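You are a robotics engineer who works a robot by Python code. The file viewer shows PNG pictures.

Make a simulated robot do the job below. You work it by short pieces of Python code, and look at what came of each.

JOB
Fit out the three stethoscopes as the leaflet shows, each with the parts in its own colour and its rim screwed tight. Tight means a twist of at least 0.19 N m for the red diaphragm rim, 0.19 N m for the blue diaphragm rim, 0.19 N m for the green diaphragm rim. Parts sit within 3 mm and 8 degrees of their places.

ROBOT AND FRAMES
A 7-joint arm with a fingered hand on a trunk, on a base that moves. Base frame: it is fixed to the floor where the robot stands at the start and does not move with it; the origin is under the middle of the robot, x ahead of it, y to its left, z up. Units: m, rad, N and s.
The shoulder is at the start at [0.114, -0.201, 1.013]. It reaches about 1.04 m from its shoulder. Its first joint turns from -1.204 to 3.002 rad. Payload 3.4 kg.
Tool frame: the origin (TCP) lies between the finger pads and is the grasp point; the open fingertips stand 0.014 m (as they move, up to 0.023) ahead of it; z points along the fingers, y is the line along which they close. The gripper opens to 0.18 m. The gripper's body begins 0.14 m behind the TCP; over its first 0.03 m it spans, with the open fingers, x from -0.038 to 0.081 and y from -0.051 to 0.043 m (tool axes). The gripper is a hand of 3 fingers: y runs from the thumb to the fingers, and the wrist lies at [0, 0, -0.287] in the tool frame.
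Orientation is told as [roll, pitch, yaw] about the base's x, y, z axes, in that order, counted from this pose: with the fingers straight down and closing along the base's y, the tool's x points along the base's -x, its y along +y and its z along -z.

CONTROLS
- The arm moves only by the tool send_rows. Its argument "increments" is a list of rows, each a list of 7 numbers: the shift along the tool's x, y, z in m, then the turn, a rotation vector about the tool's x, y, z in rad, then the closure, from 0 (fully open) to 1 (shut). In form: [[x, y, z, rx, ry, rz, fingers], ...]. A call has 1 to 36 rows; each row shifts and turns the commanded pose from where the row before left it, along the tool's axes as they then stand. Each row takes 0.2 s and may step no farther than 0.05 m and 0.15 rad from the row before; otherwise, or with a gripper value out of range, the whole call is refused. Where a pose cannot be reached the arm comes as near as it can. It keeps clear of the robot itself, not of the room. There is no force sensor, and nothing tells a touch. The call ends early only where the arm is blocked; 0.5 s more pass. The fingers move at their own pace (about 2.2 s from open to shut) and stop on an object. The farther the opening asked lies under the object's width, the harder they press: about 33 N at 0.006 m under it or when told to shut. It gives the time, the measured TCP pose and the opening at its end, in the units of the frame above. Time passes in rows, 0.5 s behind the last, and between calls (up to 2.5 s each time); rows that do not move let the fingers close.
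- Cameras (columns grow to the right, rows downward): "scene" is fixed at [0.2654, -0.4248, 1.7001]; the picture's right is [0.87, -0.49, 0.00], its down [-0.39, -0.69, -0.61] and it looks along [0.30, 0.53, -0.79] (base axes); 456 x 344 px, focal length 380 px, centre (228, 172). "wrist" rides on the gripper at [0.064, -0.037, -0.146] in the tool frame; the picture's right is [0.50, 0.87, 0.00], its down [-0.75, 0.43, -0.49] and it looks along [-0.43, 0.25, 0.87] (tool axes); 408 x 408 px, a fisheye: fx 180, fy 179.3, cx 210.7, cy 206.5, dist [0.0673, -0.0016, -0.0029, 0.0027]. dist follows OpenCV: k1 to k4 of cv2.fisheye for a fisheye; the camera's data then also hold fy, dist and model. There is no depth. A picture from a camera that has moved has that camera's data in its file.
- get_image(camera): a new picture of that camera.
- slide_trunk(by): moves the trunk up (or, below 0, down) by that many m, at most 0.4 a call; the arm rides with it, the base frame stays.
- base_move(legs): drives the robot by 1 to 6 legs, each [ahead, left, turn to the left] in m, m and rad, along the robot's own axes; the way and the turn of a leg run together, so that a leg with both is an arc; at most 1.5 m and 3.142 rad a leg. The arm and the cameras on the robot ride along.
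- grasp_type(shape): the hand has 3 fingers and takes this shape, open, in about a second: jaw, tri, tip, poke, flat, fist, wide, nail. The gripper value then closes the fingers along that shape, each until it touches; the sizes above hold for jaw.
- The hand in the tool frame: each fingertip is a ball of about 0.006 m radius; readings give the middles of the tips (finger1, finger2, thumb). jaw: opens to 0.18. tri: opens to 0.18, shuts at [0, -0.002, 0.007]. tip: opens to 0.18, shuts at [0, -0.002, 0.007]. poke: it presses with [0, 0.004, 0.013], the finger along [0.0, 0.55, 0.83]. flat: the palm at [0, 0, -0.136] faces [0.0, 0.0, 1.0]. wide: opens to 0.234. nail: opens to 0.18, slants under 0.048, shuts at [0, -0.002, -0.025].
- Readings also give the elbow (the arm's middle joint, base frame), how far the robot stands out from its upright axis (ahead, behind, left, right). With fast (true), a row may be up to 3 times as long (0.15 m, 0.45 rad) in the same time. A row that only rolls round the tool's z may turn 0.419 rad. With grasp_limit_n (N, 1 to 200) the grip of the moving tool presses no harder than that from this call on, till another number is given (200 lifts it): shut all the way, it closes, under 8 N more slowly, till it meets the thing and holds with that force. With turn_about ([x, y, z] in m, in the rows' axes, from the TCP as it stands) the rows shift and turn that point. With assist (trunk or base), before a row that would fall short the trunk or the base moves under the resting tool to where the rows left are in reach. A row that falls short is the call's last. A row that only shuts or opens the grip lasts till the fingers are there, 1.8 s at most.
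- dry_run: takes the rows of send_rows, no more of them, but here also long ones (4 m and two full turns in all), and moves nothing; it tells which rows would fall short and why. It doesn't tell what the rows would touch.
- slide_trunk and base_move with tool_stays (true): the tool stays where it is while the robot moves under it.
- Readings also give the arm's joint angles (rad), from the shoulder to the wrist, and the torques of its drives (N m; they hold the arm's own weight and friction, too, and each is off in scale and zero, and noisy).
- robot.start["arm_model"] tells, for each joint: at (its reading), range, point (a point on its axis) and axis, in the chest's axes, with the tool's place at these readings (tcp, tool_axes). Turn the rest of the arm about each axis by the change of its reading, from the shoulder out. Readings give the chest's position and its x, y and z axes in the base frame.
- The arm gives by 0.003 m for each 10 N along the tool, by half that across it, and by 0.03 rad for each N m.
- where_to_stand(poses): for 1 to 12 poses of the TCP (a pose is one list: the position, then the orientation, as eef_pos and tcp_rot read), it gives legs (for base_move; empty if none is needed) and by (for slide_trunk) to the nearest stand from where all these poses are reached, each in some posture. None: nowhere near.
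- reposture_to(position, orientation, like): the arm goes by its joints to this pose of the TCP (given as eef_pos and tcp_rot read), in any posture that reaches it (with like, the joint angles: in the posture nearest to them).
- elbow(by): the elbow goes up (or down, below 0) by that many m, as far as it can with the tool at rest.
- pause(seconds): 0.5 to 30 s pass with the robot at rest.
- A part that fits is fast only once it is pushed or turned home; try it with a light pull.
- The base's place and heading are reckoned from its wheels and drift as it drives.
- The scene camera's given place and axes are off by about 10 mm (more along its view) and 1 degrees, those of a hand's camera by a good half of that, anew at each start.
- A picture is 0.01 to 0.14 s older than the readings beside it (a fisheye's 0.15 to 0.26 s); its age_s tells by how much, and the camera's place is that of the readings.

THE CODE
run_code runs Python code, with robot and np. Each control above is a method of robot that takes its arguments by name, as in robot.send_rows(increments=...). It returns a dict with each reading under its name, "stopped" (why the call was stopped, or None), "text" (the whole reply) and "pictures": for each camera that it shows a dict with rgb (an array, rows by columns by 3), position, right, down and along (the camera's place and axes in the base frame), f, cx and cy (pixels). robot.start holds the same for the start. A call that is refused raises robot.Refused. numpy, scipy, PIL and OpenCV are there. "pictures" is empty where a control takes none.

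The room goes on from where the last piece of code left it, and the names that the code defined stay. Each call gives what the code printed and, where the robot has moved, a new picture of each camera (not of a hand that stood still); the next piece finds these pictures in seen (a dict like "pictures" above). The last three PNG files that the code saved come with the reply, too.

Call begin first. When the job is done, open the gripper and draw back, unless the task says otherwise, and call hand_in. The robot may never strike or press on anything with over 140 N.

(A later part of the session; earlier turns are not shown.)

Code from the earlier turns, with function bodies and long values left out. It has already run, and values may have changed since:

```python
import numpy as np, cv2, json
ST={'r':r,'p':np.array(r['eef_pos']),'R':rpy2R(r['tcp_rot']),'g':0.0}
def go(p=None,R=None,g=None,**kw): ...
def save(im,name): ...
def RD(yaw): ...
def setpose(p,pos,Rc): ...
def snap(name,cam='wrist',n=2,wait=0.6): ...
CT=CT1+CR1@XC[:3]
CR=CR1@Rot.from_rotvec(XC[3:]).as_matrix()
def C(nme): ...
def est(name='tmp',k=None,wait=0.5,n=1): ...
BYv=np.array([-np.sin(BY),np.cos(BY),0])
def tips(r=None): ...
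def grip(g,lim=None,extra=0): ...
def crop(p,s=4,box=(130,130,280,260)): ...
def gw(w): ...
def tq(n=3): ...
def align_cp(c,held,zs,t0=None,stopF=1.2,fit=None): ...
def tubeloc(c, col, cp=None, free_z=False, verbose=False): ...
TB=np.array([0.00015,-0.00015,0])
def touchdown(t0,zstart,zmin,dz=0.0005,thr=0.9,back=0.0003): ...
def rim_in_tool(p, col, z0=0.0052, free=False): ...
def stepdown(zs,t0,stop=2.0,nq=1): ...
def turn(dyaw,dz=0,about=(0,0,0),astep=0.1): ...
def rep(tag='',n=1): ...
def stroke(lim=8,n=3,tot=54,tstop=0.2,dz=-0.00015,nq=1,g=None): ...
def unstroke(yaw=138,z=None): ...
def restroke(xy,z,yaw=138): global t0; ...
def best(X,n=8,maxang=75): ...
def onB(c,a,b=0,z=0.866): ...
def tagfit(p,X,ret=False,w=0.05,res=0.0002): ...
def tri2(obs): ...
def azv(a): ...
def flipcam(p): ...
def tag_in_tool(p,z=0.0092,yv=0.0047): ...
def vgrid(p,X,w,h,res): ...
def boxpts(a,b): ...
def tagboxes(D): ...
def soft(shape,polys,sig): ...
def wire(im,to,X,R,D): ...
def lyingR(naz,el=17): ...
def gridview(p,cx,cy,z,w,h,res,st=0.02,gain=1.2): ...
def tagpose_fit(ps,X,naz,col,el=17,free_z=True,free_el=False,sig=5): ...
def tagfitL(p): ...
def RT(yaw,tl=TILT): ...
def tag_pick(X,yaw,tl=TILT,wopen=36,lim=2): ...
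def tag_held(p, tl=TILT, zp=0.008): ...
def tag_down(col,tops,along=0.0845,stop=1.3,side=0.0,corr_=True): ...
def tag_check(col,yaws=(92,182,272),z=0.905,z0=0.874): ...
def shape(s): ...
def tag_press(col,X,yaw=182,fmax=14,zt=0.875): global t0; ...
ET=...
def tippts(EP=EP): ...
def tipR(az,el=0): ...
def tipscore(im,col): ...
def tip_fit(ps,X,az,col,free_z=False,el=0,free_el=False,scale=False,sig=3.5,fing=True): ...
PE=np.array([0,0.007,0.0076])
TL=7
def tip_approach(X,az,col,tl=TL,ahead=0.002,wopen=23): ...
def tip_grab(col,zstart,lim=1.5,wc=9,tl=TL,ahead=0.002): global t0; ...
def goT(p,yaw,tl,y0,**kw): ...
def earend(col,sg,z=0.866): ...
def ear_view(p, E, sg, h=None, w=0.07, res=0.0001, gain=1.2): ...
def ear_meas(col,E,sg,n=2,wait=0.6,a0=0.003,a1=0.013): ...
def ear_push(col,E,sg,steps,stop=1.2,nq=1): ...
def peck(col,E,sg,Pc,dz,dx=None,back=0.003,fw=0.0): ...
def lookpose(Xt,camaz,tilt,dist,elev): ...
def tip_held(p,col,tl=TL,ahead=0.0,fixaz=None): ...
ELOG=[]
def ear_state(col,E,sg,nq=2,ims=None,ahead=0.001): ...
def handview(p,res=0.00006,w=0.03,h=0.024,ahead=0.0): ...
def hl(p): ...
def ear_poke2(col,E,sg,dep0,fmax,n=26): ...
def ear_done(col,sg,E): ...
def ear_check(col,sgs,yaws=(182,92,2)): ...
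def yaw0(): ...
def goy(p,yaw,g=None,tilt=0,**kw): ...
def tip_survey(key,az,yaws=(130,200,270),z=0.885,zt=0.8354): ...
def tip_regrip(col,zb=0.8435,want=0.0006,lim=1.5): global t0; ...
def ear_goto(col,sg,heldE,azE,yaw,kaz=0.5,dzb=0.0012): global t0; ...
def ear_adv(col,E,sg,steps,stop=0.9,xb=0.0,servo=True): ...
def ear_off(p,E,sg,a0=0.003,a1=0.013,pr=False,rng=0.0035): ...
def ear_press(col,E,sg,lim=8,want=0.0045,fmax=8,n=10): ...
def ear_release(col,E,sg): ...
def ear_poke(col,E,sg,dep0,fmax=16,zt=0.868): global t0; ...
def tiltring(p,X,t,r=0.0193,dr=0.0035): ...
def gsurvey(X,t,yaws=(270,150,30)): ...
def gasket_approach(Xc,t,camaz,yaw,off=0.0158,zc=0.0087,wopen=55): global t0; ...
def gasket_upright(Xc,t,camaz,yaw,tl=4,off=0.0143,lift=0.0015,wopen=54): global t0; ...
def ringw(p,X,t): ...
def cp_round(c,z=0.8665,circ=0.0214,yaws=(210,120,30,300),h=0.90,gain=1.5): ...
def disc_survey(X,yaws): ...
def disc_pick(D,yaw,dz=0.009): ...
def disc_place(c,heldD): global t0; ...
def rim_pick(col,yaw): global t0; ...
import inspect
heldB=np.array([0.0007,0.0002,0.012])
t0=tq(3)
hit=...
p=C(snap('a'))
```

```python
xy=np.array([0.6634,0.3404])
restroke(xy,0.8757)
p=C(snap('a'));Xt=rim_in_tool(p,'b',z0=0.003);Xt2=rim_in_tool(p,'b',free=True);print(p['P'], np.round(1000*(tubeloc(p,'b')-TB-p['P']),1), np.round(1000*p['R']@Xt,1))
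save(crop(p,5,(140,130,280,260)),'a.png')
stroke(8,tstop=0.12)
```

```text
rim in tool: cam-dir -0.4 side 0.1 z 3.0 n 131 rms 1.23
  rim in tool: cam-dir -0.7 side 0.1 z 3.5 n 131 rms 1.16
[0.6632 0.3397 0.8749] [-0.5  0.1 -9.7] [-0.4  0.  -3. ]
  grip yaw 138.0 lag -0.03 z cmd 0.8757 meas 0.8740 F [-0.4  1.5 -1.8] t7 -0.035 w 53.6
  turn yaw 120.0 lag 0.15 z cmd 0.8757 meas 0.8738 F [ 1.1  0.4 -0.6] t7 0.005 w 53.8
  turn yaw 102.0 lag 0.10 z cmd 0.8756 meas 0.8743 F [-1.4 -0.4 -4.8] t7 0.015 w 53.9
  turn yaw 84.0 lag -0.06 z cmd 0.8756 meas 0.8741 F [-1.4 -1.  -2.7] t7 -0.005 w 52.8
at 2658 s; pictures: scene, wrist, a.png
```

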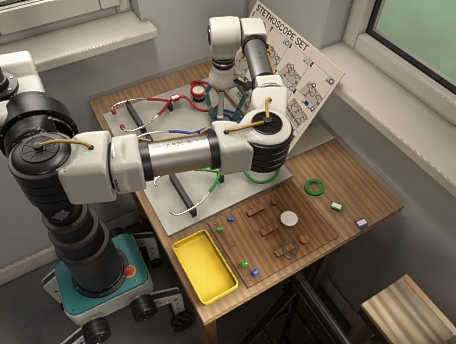

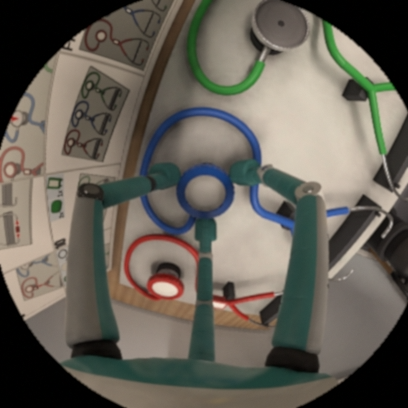

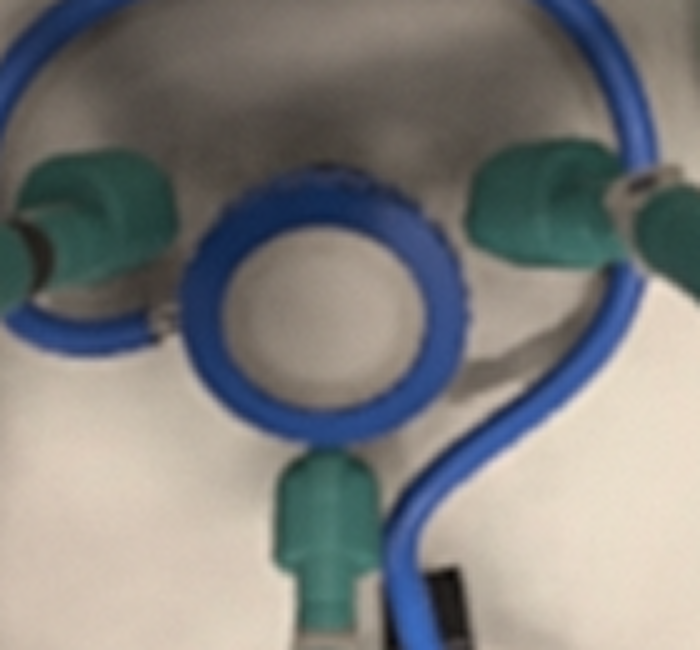

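```python
nst=2
for k in range(5):
    restroke(xy,0.8757);nst+=1;print('stroke',nst)
    if stroke(8,tstop=0.12): print('torque');break
p=C(snap('a'));Xt2=rim_in_tool(p,'b',free=True);print(p['P'],tips())
save(crop(p,5,(140,130,280,260)),'a.png')
```

```text
stroke 3
  grip yaw 138.0 lag -0.15 z cmd 0.8757 meas 0.8758 F [ 0.   0.4 -1.2] t7 0.020 w 54.2
  turn yaw 120.0 lag 0.09 z cmd 0.8757 meas 0.8758 F [-0.4  1.4 -0.9] t7 0.040 w 54.2
  turn yaw 102.0 lag 0.04 z cmd 0.8756 meas 0.8762 F [-1.9 -0.6 -0.8] t7 0.030 w 53.3
  turn yaw 84.0 lag -0.00 z cmd 0.8756 meas 0.8768 F [-0.6 -2.2 -0.6] t7 0.090 w 53.4
stroke 4
  grip yaw 138.0 lag -0.15 z cmd 0.8757 meas 0.8751 F [-0.3  0.1 -0. ] t7 0.000 w 52.9
  turn yaw 120.0 lag 0.15 z cmd 0.8757 meas 0.8757 F [2.2 0.  0.3] t7 0.030 w 52.9
  turn yaw 102.0 lag 0.10 z cmd 0.8756 meas 0.8755 F [ 2.5 -0.4  0.1] t7 0.050 w 53.0
  turn yaw 84.0 lag -0.12 z cmd 0.8756 meas 0.8755 F [ 2.4 -0.4  0.7] t7 0.030 w 52.9
stroke 5
  grip yaw 138.0 lag 0.25 z cmd 0.8757 meas 0.8762 F [-1.2 -0.2 -1. ] t7 0.025 w 54.2
  turn yaw 120.0 lag 0.26 z cmd 0.8757 meas 0.8760 F [-0.9  0.5 -0.3] t7 0.025 w 53.9
  turn yaw 102.0 lag 0.22 z cmd 0.8756 meas 0.8761 F [-0.5 -2.  -0.4] t7 0.005 w 53.8
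  turn yaw 84.0 lag 0.11 z cmd 0.8756 meas 0.8762 F [-1.2 -0.5 -0.7] t7 -0.005 w 53.4
stroke 6
  grip yaw 138.0 lag -0.20 z cmd 0.8757 meas 0.8754 F [ 0.2 -0.1 -1.2] t7 -0.010 w 53.7
  turn yaw 120.0 lag 0.32 z cmd 0.8757 meas 0.8752 F [ 0.   1.2 -0.9] t7 0.000 w 53.7
  turn yaw 102.0 lag -0.13 z cmd 0.8756 meas 0.8763 F [ 2.2 -0.2 -2.5] t7 0.020 w 53.8
  turn yaw 84.0 lag 0.22 z cmd 0.8756 meas 0.8765 F [ 0.3  0.6 -2.4] t7 -0.010 w 52.6
stroke 7
  grip yaw 138.0 lag -0.09 z cmd 0.8757 meas 0.8763 F [ 0.2  0.3 -0.9] t7 -0.020 w 53.8
  turn yaw 120.0 lag 0.03 z cmd 0.8757 meas 0.8762 F [-0.6  1.4 -0.2] t7 0.030 w 53.8
  turn yaw 102.0 lag 0.16 z cmd 0.8756 meas 0.8766 F [-0.6 -1.7 -0.2] t7 0.030 w 53.0
  turn yaw 84.0 lag -0.12 z cmd 0.8756 meas 0.8766 F [-1.3 -2.  -0.1] t7 0.030 w 52.7
  rim in tool: cam-dir 1.8 side -0.5 z 2.2 n 119 rms 1.41
[0.6636 0.3415 0.8761] w 0.0527 r [33.3 31.3 31.7] z [6.6 7.3 6.4]
at 2723 s; pictures: scene, wrist, a.png
```

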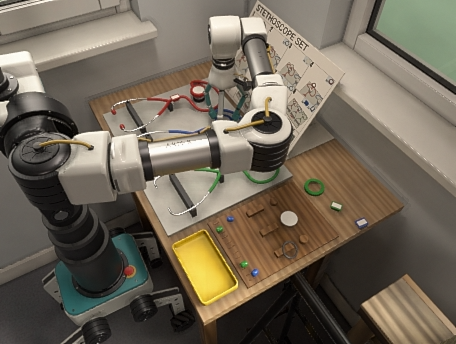

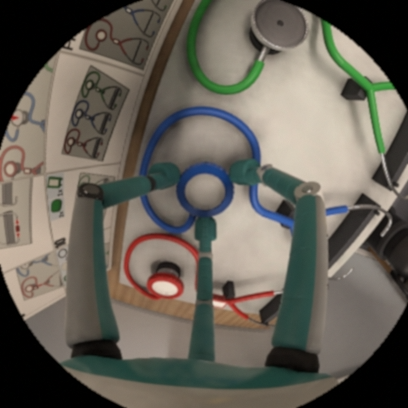

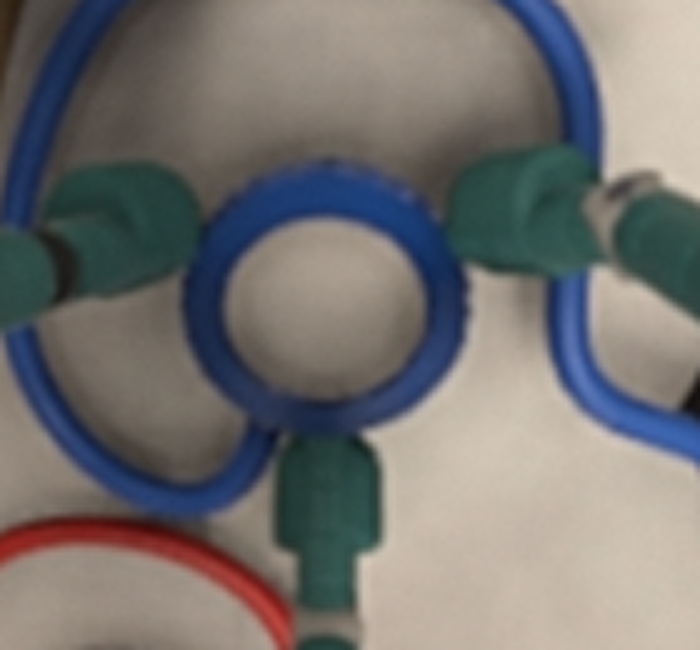

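```python
for k in range(8):
    restroke(xy,0.8752);nst+=1;print('stroke',nst)
    if stroke(10,tstop=0.12): print('torque');break
p=C(snap('a'));Xt2=rim_in_tool(p,'b',free=True);print(p['P'],tips())
save(crop(p,5,(140,130,280,260)),'a.png')
```

```text
stroke 8
  grip yaw 138.0 lag -0.09 z cmd 0.8752 meas 0.8746 F [-0.3  0.1 -1.1] t7 0.010 w 53.5
  turn yaw 120.0 lag 0.21 z cmd 0.8752 meas 0.8750 F [-1.6 -1.3 -2.9] t7 0.030 w 52.8
  turn yaw 102.0 lag 0.27 z cmd 0.8751 meas 0.8749 F [-0.3 -2.2 -3.2] t7 0.030 w 53.1
  turn yaw 84.0 lag 0.34 z cmd 0.8751 meas 0.8748 F [-0.5 -1.6 -3.5] t7 0.080 w 53.1
stroke 9
  grip yaw 138.0 lag -0.09 z cmd 0.8752 meas 0.8758 F [ 0.3  0.7 -1.3] t7 0.015 w 52.3
  turn yaw 120.0 lag 0.38 z cmd 0.8752 meas 0.8755 F [0.5 0.4 0.1] t7 -0.015 w 52.2
  turn yaw 102.0 lag 0.16 z cmd 0.8751 meas 0.8755 F [0.2 0.6 0. ] t7 0.005 w 52.1
  turn yaw 84.0 lag 0.28 z cmd 0.8751 meas 0.8754 F [ 0.1  0.4 -0.2] t7 0.005 w 52.0
stroke 10
  grip yaw 138.0 lag -0.03 z cmd 0.8752 meas 0.8749 F [-0.1 -0.1 -1. ] t7 0.005 w 54.1
  turn yaw 120.0 lag 0.38 z cmd 0.8752 meas 0.8751 F [ 0.9 -1.8 -1.9] t7 0.015 w 53.7
  turn yaw 102.0 lag 0.44 z cmd 0.8751 meas 0.8749 F [ 1.9 -0.8 -2.2] t7 0.015 w 53.8
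  turn yaw 84.0 lag 0.51 z cmd 0.8751 meas 0.8752 F [-0.5  1.2 -4.8] t7 0.025 w 53.6
stroke 11
  grip yaw 138.0 lag 0.02 z cmd 0.8752 meas 0.8747 F [-0.1  0.1 -1.4] t7 0.005 w 52.2
  turn yaw 120.0 lag 0.09 z cmd 0.8752 meas 0.8753 F [ 1.4 -0.1 -2.5] t7 0.055 w 52.2
  turn yaw 102.0 lag 0.16 z cmd 0.8751 meas 0.8765 F [-2.2 -1.1 -5. ] t7 0.045 w 52.3
  turn yaw 84.0 lag -0.01 z cmd 0.8751 meas 0.8764 F [-0.7 -2.7 -3.5] t7 0.055 w 52.3
stroke 12
  grip yaw 138.0 lag 0.37 z cmd 0.8752 meas 0.8747 F [-0.1 -0.4 -1.2] t7 0.020 w 53.3
  turn yaw 120.0 lag 0.26 z cmd 0.8752 meas 0.8750 F [-0.6  1.2 -3.2] t7 0.040 w 53.0
  turn yaw 102.0 lag 0.33 z cmd 0.8751 meas 0.8751 F [ 0.3 -0.  -2.9] t7 0.050 w 52.6
  turn yaw 84.0 lag 0.22 z cmd 0.8751 meas 0.8751 F [ 1.9 -1.1 -3.1] t7 0.030 w 52.4
stroke 13
  grip yaw 138.0 lag -0.20 z cmd 0.8752 meas 0.8752 F [-0.5 -0.2 -1.3] t7 0.055 w 52.7
  turn yaw 120.0 lag -0.08 z cmd 0.8752 meas 0.8748 F [-1.9 -1.9 -0.2] t7 0.045 w 52.7
  turn yaw 102.0 lag -0.01 z cmd 0.8751 meas 0.8752 F [ 1.1 -1.3  0.5] t7 0.035 w 52.9
  turn yaw 84.0 lag -0.00 z cmd 0.8751 meas 0.8752 F [-0.2 -2.6  0. ] t7 0.045 w 52.6
stroke 14
  grip yaw 138.0 lag 0.03 z cmd 0.8752 meas 0.8748 F [ 0.   0.2 -1.6] t7 -0.010 w 52.9
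  turn yaw 120.0 lag 0.21 z cmd 0.8752 meas 0.8751 F [ 1.8 -0.1 -2.8] t7 0.190 w 52.7
torque
  rim in tool: cam-dir -0.3 side -0.2 z 4.3 n 122 rms 1.46
[0.6628 0.3403 0.875 ] w 0.0524 r [32.2 31.5 31.2] z [7.  7.2 7.2]
at 2815 s; pictures: scene, wrist, a.png
```

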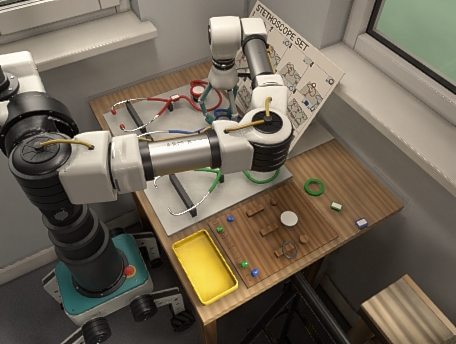

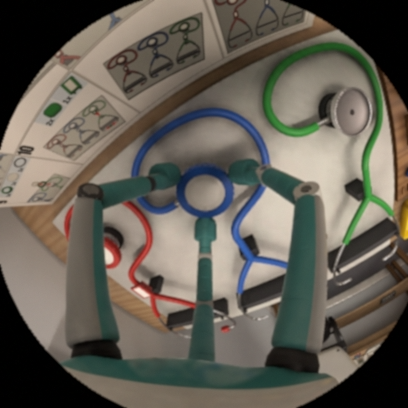

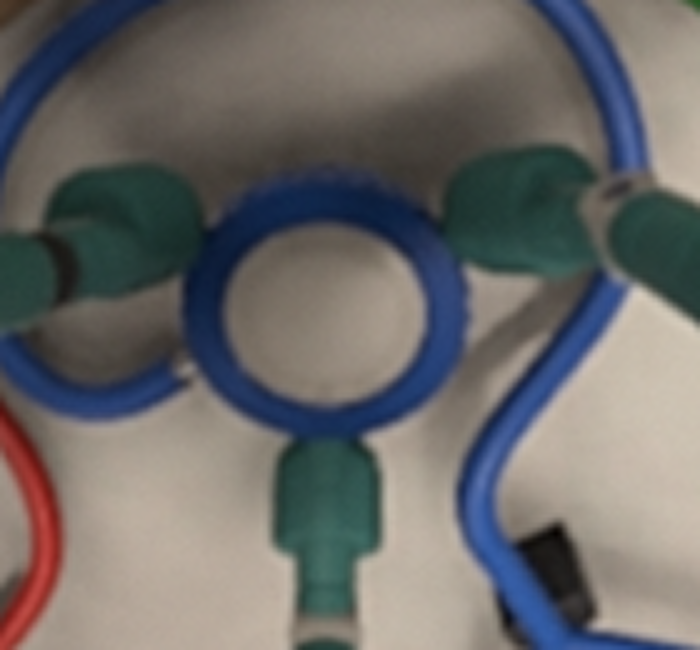

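```python
grip(gw(63));print(tips());restroke(xy,0.8737,136);est(k=0.6);go([*xy,0.8737],RD(136),quiet=True)
p=C(snap('a'));print(p['P'],np.round(1000*p['R']@rim_in_tool(p,'b',z0=0.003),1))
t0=tq(6);grip(gw(48),13);rep('grip',3)
for i in range(12):
    turn(-2);F,t7=rep('t',4)
    if t7>0.275 or abs(F[2])>8: break
print(tips())
```

```text
w 0.0631 r [38.3 37.8 36.7] z [7.4 7.7 7.4]
  rim in tool: cam-dir -0.6 side 0.8 z 3.0 n 131 rms 1.33
[0.6642 0.3407 0.873 ] [-0.7 -0.6 -3. ]
  grip yaw 136.0 lag 0.08 z cmd 0.8737 meas 0.8721 F [ 0.6  0.6 -0.6] t7 -0.003 w 51.9
  t yaw 134.0 lag 0.24 z cmd 0.8737 meas 0.8719 F [ 1.3 -0.4 -0.2] t7 0.104 w 52.1
  t yaw 132.0 lag 0.30 z cmd 0.8737 meas 0.8718 F [ 0.   0.3 -0.1] t7 0.247 w 52.4
  t yaw 130.0 lag 0.63 z cmd 0.8737 meas 0.8718 F [ 1.8 -0.7  0.2] t7 0.269 w 51.9
  t yaw 128.0 lag 0.69 z cmd 0.8737 meas 0.8721 F [ 0.1 -2.7 -2.5] t7 0.309 w 52.5
w 0.0525 r [31.1 32.  31.3] z [7.2 6.8 7.4]
at 2839 s; pictures: scene, wrist
```

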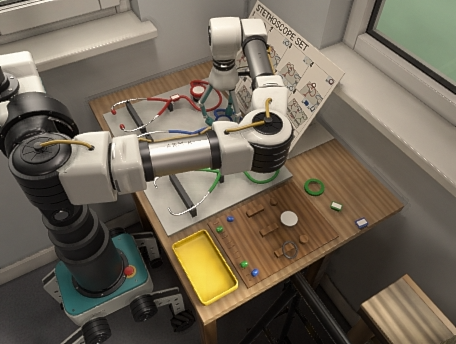

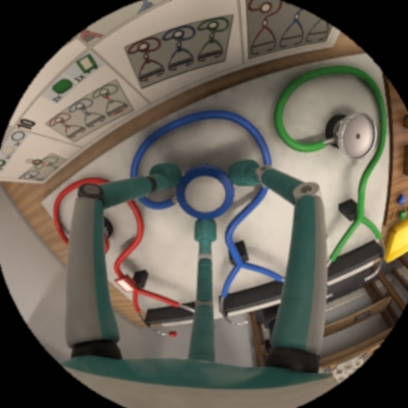

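```python
grip(gw(64));print(tips());rep('open',4)
go([*ST['p'][:2],0.90],quiet=True,step=0.006);est(k=0.8)
cs=cp_round('b',z=0.871,circ=0.0265)
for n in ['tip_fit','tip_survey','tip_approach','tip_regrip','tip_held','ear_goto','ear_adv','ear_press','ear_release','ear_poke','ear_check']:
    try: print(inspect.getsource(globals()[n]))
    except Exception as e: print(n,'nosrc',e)
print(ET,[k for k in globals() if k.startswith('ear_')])
```

```text
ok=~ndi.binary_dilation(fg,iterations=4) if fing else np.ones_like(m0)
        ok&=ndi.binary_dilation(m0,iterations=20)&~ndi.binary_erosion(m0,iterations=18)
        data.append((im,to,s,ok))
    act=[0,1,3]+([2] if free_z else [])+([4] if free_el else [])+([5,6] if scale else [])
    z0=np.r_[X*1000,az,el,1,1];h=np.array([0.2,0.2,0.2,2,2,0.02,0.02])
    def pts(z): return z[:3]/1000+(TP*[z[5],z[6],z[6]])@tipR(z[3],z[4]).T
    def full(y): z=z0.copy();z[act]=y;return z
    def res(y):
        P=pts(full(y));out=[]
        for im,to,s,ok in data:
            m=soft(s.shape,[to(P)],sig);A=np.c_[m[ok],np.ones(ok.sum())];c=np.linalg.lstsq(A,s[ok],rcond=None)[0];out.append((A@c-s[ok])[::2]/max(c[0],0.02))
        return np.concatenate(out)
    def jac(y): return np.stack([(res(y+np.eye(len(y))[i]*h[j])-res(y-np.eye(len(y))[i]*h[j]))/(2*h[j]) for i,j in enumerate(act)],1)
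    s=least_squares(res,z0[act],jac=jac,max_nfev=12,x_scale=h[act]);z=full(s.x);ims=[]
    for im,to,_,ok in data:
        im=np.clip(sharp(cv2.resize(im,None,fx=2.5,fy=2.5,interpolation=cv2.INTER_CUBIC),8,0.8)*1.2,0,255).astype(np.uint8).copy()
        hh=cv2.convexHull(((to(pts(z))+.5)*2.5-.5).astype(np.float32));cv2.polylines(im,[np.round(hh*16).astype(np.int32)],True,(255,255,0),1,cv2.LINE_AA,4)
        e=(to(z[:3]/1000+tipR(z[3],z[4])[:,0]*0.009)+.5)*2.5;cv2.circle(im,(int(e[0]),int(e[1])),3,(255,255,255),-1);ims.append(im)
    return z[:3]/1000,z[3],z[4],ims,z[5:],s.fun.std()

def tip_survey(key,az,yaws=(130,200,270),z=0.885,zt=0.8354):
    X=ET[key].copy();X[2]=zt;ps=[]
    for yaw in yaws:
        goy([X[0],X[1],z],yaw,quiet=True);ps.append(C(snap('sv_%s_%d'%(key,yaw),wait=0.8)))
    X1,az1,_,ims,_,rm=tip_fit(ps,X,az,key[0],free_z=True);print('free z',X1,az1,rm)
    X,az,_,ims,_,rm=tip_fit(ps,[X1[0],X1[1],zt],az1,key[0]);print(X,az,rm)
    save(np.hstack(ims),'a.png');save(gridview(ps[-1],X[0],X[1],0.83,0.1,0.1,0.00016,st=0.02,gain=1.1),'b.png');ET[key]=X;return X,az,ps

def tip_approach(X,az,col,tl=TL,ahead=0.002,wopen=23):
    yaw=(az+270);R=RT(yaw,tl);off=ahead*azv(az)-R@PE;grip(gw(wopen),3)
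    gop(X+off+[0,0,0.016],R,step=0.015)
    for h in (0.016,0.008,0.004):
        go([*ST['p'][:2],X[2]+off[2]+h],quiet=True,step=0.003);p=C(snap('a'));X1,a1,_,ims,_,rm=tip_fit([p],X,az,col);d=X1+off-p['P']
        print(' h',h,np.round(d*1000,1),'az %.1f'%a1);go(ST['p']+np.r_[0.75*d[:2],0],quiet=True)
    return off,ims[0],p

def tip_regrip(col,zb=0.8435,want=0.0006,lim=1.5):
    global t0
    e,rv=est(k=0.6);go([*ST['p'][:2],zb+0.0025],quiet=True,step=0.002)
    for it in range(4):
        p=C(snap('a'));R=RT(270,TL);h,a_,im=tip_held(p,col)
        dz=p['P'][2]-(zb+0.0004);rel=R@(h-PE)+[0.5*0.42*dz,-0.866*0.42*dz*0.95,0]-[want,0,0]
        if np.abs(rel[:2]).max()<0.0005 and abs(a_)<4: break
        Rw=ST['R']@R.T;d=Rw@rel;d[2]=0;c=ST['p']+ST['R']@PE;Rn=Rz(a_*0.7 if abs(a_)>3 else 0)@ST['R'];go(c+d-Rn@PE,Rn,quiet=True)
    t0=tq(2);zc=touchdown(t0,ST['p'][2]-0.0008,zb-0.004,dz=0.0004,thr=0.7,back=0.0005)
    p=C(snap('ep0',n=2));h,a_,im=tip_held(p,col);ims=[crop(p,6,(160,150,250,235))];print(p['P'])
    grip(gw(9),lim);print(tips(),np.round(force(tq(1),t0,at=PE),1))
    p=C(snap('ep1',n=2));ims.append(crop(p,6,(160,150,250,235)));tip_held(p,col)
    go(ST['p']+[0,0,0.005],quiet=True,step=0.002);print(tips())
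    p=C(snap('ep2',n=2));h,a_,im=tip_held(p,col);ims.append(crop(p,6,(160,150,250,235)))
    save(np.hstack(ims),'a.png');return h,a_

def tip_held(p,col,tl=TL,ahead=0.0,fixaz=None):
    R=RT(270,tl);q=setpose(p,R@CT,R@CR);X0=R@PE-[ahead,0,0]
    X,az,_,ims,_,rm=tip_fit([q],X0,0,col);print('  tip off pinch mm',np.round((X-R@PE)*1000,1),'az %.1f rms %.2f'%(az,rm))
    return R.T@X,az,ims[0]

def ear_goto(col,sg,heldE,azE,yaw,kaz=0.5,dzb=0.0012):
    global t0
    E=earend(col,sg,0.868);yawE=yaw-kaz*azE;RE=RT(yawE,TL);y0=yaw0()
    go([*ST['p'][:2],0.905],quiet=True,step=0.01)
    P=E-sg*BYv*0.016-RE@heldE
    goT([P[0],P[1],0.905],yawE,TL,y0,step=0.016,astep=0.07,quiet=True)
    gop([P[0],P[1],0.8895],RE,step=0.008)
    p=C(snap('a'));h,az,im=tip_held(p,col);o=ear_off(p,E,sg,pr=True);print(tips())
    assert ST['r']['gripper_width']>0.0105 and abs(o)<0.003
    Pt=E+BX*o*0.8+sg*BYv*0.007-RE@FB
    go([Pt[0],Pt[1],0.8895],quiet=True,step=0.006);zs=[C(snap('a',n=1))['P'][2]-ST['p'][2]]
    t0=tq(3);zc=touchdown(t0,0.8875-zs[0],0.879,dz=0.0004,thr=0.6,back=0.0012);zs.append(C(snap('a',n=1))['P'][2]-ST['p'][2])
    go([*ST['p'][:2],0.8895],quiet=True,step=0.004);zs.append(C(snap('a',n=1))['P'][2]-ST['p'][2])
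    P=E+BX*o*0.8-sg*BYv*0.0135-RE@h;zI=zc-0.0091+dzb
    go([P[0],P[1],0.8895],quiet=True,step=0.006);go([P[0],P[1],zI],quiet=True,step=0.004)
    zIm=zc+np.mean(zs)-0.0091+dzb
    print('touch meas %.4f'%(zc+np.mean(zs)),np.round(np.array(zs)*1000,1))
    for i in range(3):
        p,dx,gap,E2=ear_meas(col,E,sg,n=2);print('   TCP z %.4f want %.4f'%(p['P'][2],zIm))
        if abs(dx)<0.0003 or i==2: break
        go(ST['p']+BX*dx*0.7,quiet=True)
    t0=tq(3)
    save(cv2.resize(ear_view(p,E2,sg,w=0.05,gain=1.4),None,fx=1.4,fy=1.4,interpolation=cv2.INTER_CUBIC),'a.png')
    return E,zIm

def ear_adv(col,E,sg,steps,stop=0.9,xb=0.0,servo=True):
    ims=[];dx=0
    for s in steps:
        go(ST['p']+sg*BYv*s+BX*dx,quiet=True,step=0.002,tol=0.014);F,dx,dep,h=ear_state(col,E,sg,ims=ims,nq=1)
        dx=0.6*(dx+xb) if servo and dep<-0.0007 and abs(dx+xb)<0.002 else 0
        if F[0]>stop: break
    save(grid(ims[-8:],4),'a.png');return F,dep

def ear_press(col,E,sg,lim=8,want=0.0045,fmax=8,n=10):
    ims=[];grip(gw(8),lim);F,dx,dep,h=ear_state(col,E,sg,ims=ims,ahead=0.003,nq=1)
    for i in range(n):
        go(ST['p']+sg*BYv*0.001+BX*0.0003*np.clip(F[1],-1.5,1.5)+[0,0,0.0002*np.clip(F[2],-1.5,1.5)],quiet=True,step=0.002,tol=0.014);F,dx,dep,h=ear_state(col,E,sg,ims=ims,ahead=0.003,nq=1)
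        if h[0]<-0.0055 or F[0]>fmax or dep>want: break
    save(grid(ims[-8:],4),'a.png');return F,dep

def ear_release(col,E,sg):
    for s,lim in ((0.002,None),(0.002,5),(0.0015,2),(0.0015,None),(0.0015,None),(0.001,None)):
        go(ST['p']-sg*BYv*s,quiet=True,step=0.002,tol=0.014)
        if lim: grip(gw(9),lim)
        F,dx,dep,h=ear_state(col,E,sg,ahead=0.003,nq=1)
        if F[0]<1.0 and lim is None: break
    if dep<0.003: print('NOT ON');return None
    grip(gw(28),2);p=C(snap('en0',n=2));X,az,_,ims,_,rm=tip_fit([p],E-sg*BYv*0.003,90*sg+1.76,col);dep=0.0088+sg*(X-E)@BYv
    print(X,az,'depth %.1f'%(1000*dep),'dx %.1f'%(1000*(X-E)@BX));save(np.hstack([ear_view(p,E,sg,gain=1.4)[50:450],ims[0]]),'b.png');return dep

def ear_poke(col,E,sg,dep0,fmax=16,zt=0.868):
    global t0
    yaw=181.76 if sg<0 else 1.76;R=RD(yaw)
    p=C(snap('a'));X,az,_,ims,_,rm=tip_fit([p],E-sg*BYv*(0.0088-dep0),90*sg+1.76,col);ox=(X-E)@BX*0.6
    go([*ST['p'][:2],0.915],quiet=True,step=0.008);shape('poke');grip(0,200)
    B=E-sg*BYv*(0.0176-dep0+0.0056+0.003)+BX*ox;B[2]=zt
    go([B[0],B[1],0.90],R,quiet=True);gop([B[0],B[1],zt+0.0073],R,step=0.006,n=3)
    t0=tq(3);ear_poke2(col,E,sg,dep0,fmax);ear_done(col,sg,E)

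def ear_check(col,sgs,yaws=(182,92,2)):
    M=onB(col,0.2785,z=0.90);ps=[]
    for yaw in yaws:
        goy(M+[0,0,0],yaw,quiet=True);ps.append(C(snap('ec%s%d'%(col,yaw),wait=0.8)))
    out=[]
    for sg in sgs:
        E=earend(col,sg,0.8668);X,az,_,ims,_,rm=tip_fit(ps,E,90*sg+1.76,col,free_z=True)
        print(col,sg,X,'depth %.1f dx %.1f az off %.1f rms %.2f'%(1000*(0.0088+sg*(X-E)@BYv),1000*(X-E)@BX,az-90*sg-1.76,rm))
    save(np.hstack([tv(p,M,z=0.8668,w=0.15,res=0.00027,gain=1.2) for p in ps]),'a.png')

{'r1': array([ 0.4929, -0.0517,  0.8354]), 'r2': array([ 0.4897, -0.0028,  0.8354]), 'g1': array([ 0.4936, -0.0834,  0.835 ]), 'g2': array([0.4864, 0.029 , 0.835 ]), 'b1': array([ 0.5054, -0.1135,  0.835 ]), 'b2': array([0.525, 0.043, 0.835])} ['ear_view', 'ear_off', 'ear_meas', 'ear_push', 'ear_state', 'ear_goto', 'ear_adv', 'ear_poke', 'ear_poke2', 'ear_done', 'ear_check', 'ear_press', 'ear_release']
at 2867 s; pictures: scene, wrist, a.png
```

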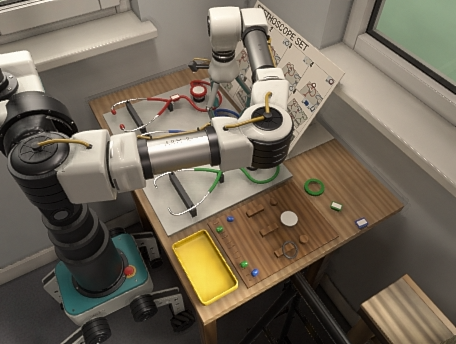

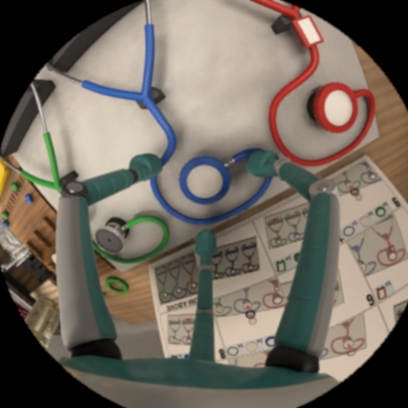

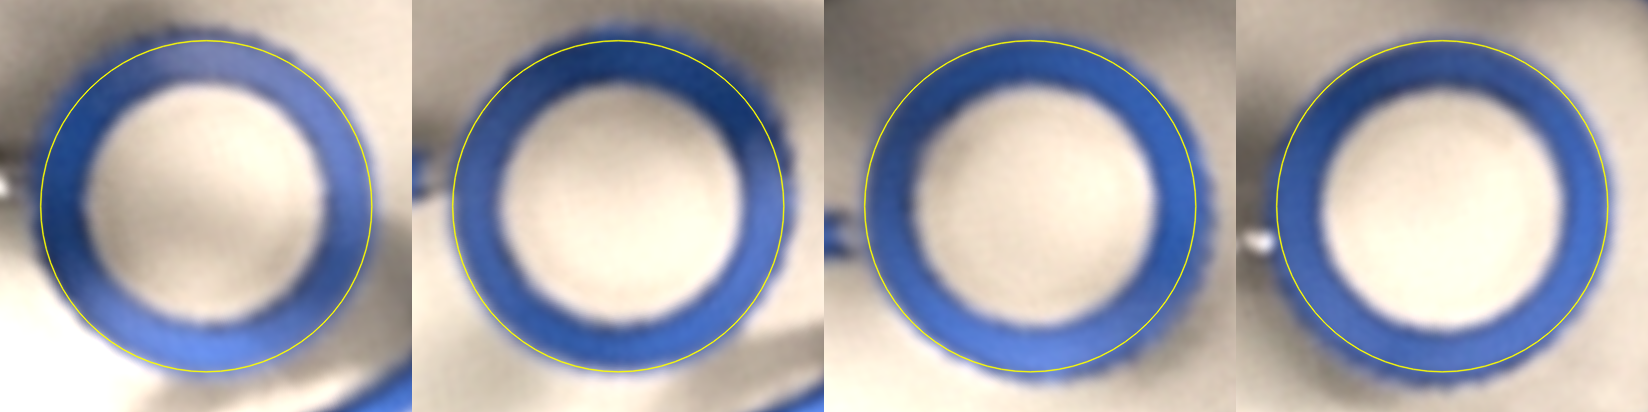

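```python
go([*ST['p'][:2],0.92],quiet=True)
grip(gw(60),3)
goy([0.56,0.10,0.92],200,quiet=True);est(k=0.9)
X,az,ps=tip_survey('b2',-28,yaws=(130,200,260))
```

```text
free z [0.5239 0.0432 0.8353] -29.89021802859057 0.10227654105891999
[0.5239 0.0432 0.8354] -29.987386092383172 0.10700874514731804
at 2882 s; pictures: scene, wrist, a.png, b.png
```

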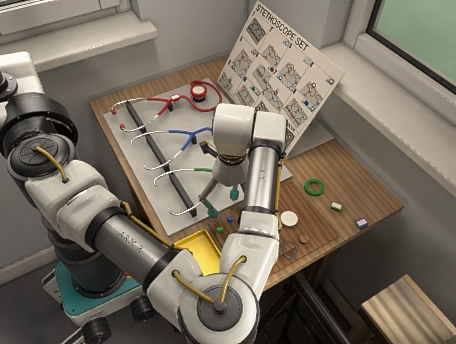

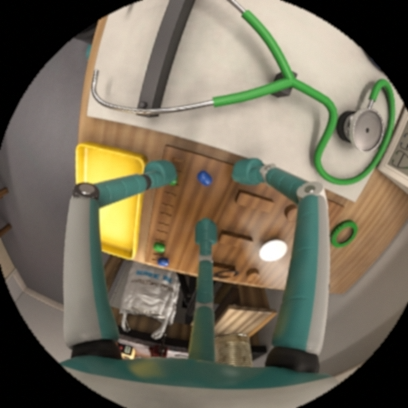

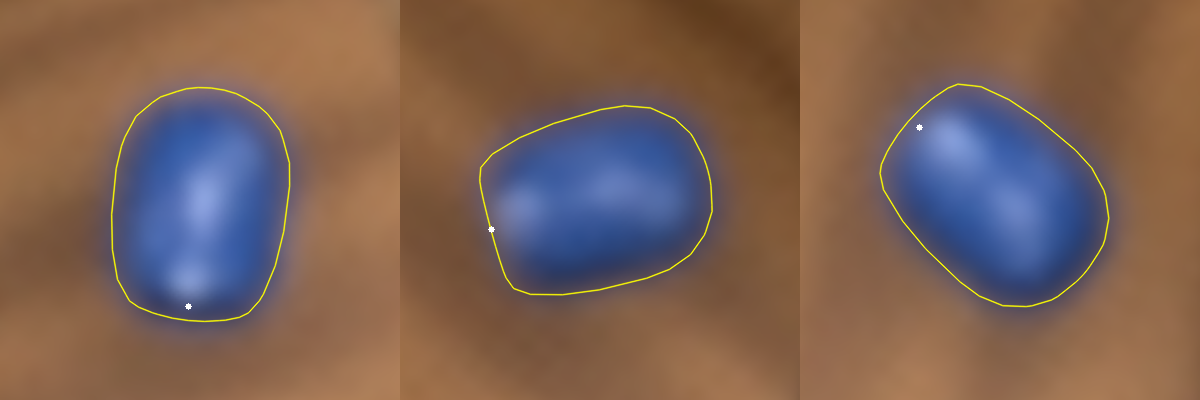

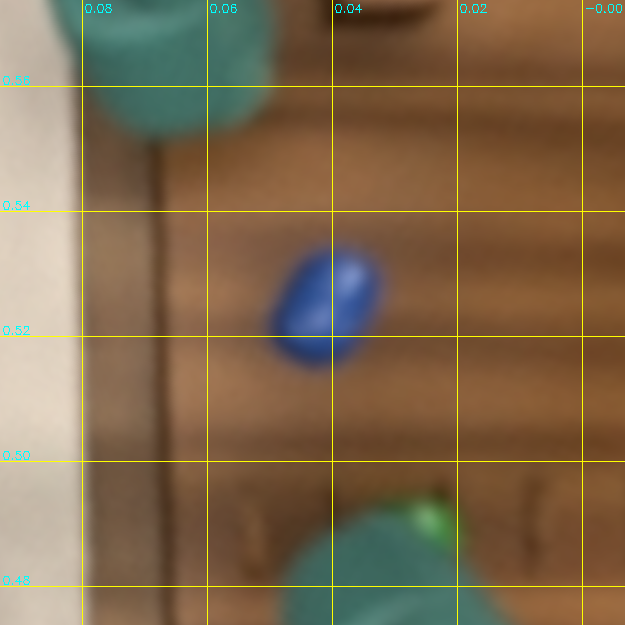

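```python
print('flip',tip_fit(ps,X,az+180,'b')[5],'as is',tip_fit(ps,X,az,'b')[5])
goy([X[0],X[1],0.885],az+270,quiet=True)
off,im,p=tip_approach(X,az,'b',ahead=0,wopen=24)
save(np.hstack([crop(p,5,(150,140,260,245))]),'a.png')
```

```text
flip 0.11905152560730288 as is 0.10687257756909943
gop [0.5187 0.0462 0.8598] [array([ 2.6,  1.4, -2.2]), array([-0.8, -0.3,  1.4])] [-0.13 -0.13 -0.14] q [ 1.57  1.26 -1.53  2.12 -1.52  1.56 -1.76]
 h 0.016 [  0.3   0.1 -14.9] az -34.1
 h 0.008 [ 0.5 -0.5 -8.1] az -31.2
 h 0.004 [-0.3  0.1 -3.4] az -32.5
at 2893 s; pictures: scene, wrist, a.png
```

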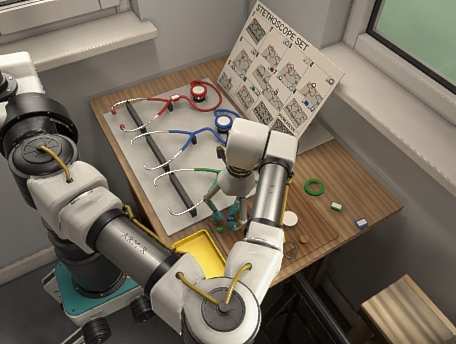

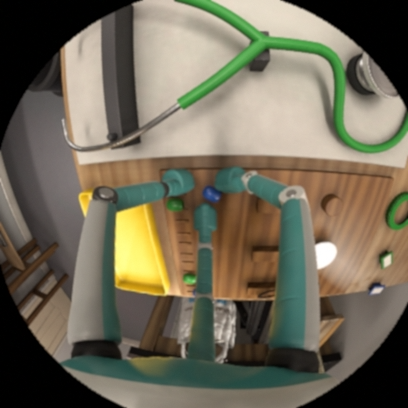

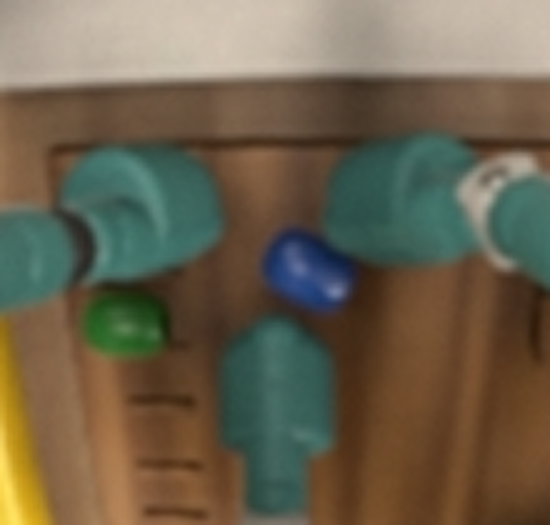

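```python
heldE,azE=tip_regrip('b');print(heldE,azE)
```

```text
tip off pinch mm [-0.2  1.   0. ] az -1.8 rms 0.10
  touch at cmd z 0.8432 F [-0.2 -0.1  1. ]
  tip off pinch mm [0.3 0.5 0. ] az 0.2 rms 0.12
[0.5185 0.0455 0.8441]
w 0.0131 r [13.5 12.8 10.2] z [7.2 6.4 6.4] [ 0.   0.1 -0.4]
  tip off pinch mm [-1.4 -0.   0. ] az -4.5 rms 0.12
w 0.0131 r [13.5 12.8 10.2] z [7.2 6.4 6.4]
  tip off pinch mm [-1.4  0.   0. ] az -4.8 rms 0.12
[0.     0.0056 0.0078] -4.781288211048057
at 2912 s; pictures: scene, wrist, a.png
```

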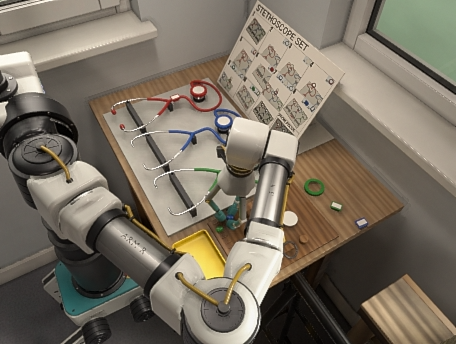

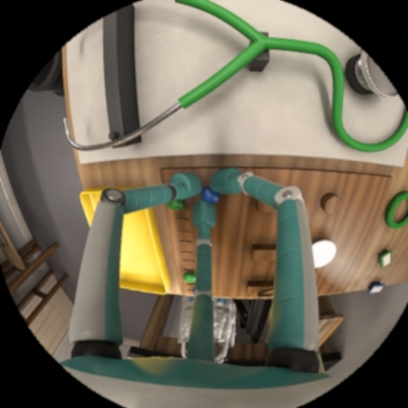

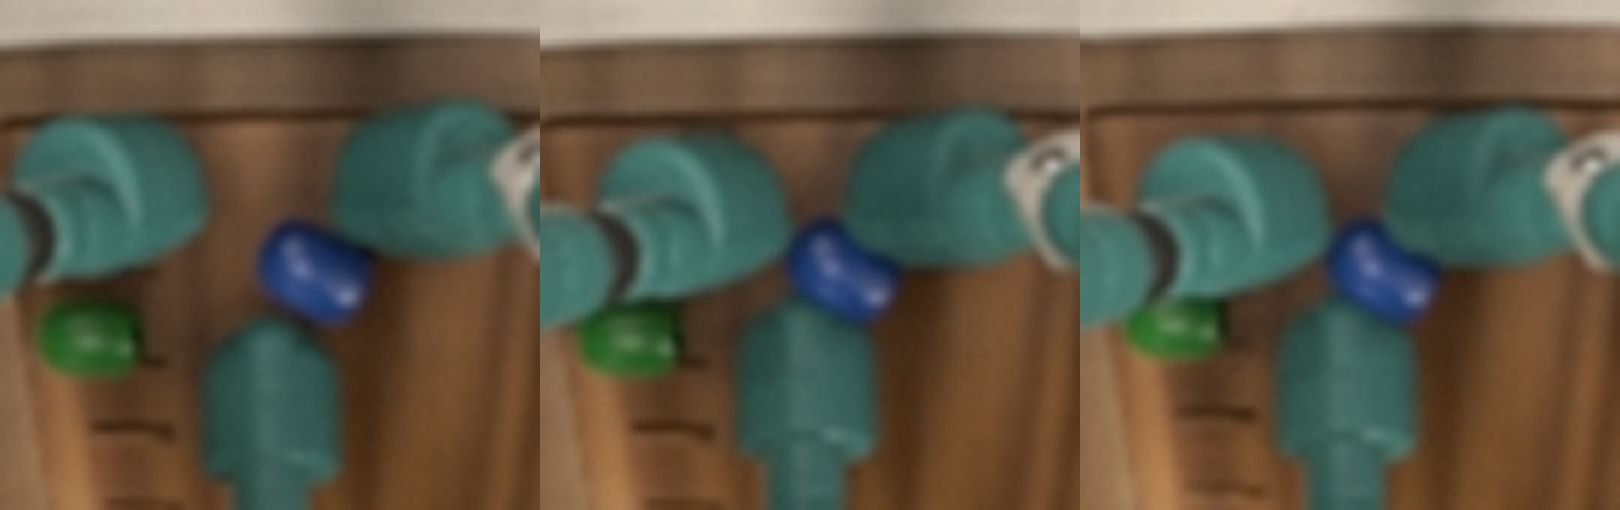

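```python
col='b';sg=-1
E,zIm=ear_goto(col,sg,heldE,azE,181.76)
```

```text
gop [0.3852 0.3158 0.8895] [array([-2.6,  0. ,  1.8]), array([ 1.3, -0.2, -0.3])] [ 0.01  0.06 -0.05] q [ 1.74  0.43 -1.57  2.4  -1.55  1.43  0.33]
  tip off pinch mm [-1.5 -0.1  0. ] az 3.5 rms 0.11
  tube off 0.4 score 0.51
w 0.0131 r [13.5 12.8 10.2] z [7.2 6.4 6.4]
  touch at cmd z 0.8848 F [0.1 0.  0.6]
touch meas 0.8852 [ 0.9 -0.5  0.7]
  tip off pinch mm [-1.5 -0.1  0. ] az -1.8 rms 0.09
  tip z 0.8692 dx -0.5 gap 5.5
   TCP z 0.8776 want 0.8773
  tip off pinch mm [-1.5 -0.2  0. ] az -1.6 rms 0.10
  tip z 0.8694 dx -0.4 gap 4.2
   TCP z 0.8778 want 0.8773
  tip off pinch mm [-1.5 -0.2  0. ] az -1.3 rms 0.10
  tip z 0.8691 dx 0.3 gap 4.4
   TCP z 0.8775 want 0.8773
at 2940 s; pictures: scene, wrist, a.png
```

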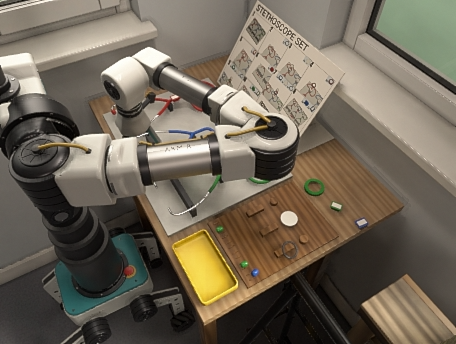

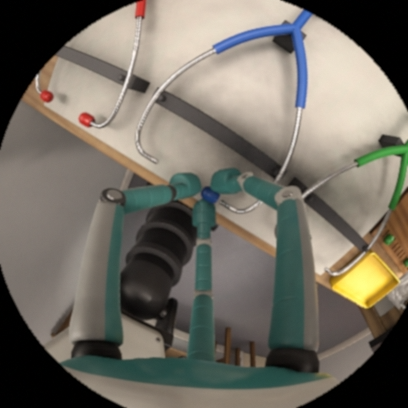

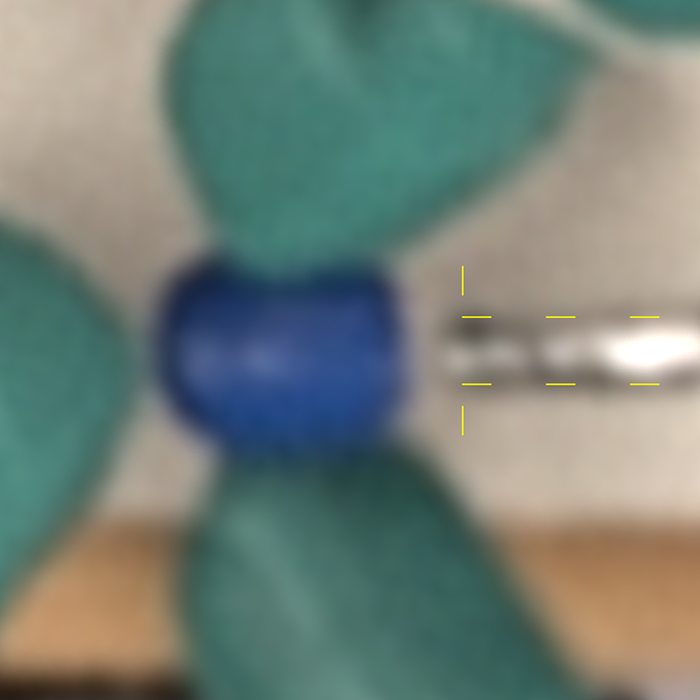

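```python
F,dep=ear_adv(col,E,sg,[0.0015,0.0015]+[0.0008]*8)
```

```text
#66 depth meas -3.0 cmd -3.2 dx 0.4 z 0.8681 Fax 0.1 Fx -0.1 Fz -0.3 in hand [-1.5 -0.2] az -0.2 w 13.1
#67 depth meas -0.9 cmd -1.7 dx 0.4 z 0.8681 Fax 0.2 Fx -0.5 Fz 0.1 in hand [-1.5 -0.5] az -14.9 w 13.1
#68 depth meas -0.6 cmd -1.1 dx 0.5 z 0.8684 Fax 0.5 Fx -0.4 Fz -0.3 in hand [-1.7 -0.6] az -15.7 w 13.1
#69 depth meas -0.1 cmd -0.4 dx 0.5 z 0.8691 Fax 0.6 Fx -0.3 Fz 0.1 in hand [-1.8 -0.6] az -15.5 w 13.1
#70 depth meas -0.2 cmd 0.2 dx 0.2 z 0.8682 Fax 0.8 Fx -0.3 Fz 0.5 in hand [-2.1 -0.7] az -15.5 w 13.1
#71 depth meas -0.2 cmd 0.5 dx 0.0 z 0.8685 Fax 1.0 Fx -0.5 Fz -0.3 in hand [-2.5 -0.5] az -15.1 w 13.0
at 2946 s; pictures: scene, wrist, a.png
```

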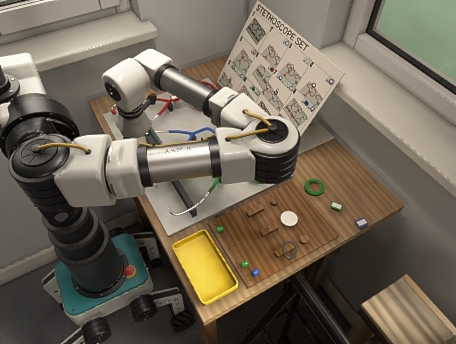

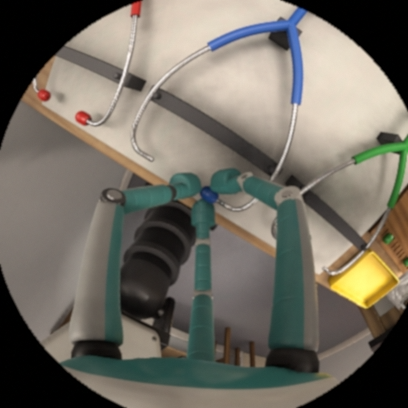

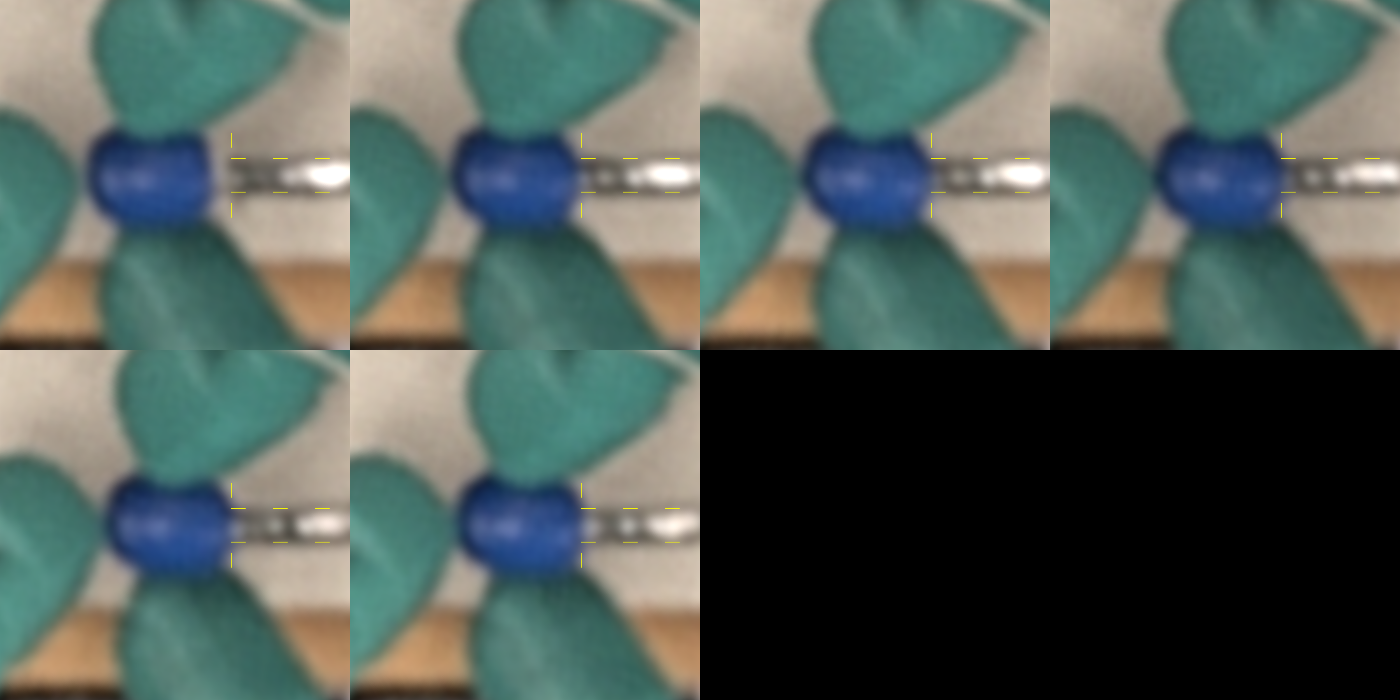

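```python
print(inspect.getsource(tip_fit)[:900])
go(ST['p']-sg*BYv*0.003,quiet=True,step=0.002);ims=[]
F,dx,dep,h=ear_state(col,E,sg,ims=ims)
def tip_el(p,col):
    R=RT(270,TL);q=setpose(p,R@CT,R@CR);X,az,el,im,_,rm=tip_fit([q],R@PE-[0.0015,0,0],0,col,free_el=True);print('  el fit',np.round((X-R@PE)*1000,1),'az %.1f el %.1f rms %.3f'%(az,el,rm));return im[0]
out=[tip_el(ELOG[i][0],col) for i in (66,67,71,72)]
save(np.hstack(out),'a.png')
save(np.hstack([crop(ELOG[i][0],8,(185,175,235,220)) for i in (66,67,71,72)]),'b.png')
```

```text
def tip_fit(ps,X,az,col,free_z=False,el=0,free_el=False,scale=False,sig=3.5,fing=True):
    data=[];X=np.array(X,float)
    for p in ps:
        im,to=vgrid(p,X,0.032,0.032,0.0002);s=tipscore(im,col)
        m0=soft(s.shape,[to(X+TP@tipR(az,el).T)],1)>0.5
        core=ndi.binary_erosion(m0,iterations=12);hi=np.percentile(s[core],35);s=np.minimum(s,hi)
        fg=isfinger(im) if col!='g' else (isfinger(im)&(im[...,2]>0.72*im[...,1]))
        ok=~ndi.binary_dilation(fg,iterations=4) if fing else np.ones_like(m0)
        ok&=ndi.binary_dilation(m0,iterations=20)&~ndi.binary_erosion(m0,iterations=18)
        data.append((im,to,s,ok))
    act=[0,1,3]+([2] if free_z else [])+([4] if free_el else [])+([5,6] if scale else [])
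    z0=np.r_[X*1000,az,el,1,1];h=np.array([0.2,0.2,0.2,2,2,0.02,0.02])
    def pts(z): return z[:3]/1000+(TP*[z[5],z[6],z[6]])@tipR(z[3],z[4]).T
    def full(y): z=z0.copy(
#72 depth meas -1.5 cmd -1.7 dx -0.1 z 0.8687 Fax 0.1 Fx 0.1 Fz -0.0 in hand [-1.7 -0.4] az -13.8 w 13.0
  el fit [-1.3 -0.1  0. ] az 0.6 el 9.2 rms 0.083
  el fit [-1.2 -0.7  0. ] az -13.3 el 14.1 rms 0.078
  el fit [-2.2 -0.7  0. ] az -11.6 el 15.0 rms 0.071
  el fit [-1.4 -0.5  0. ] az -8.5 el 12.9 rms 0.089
at 2948 s; pictures: scene, wrist, a.png, b.png
```

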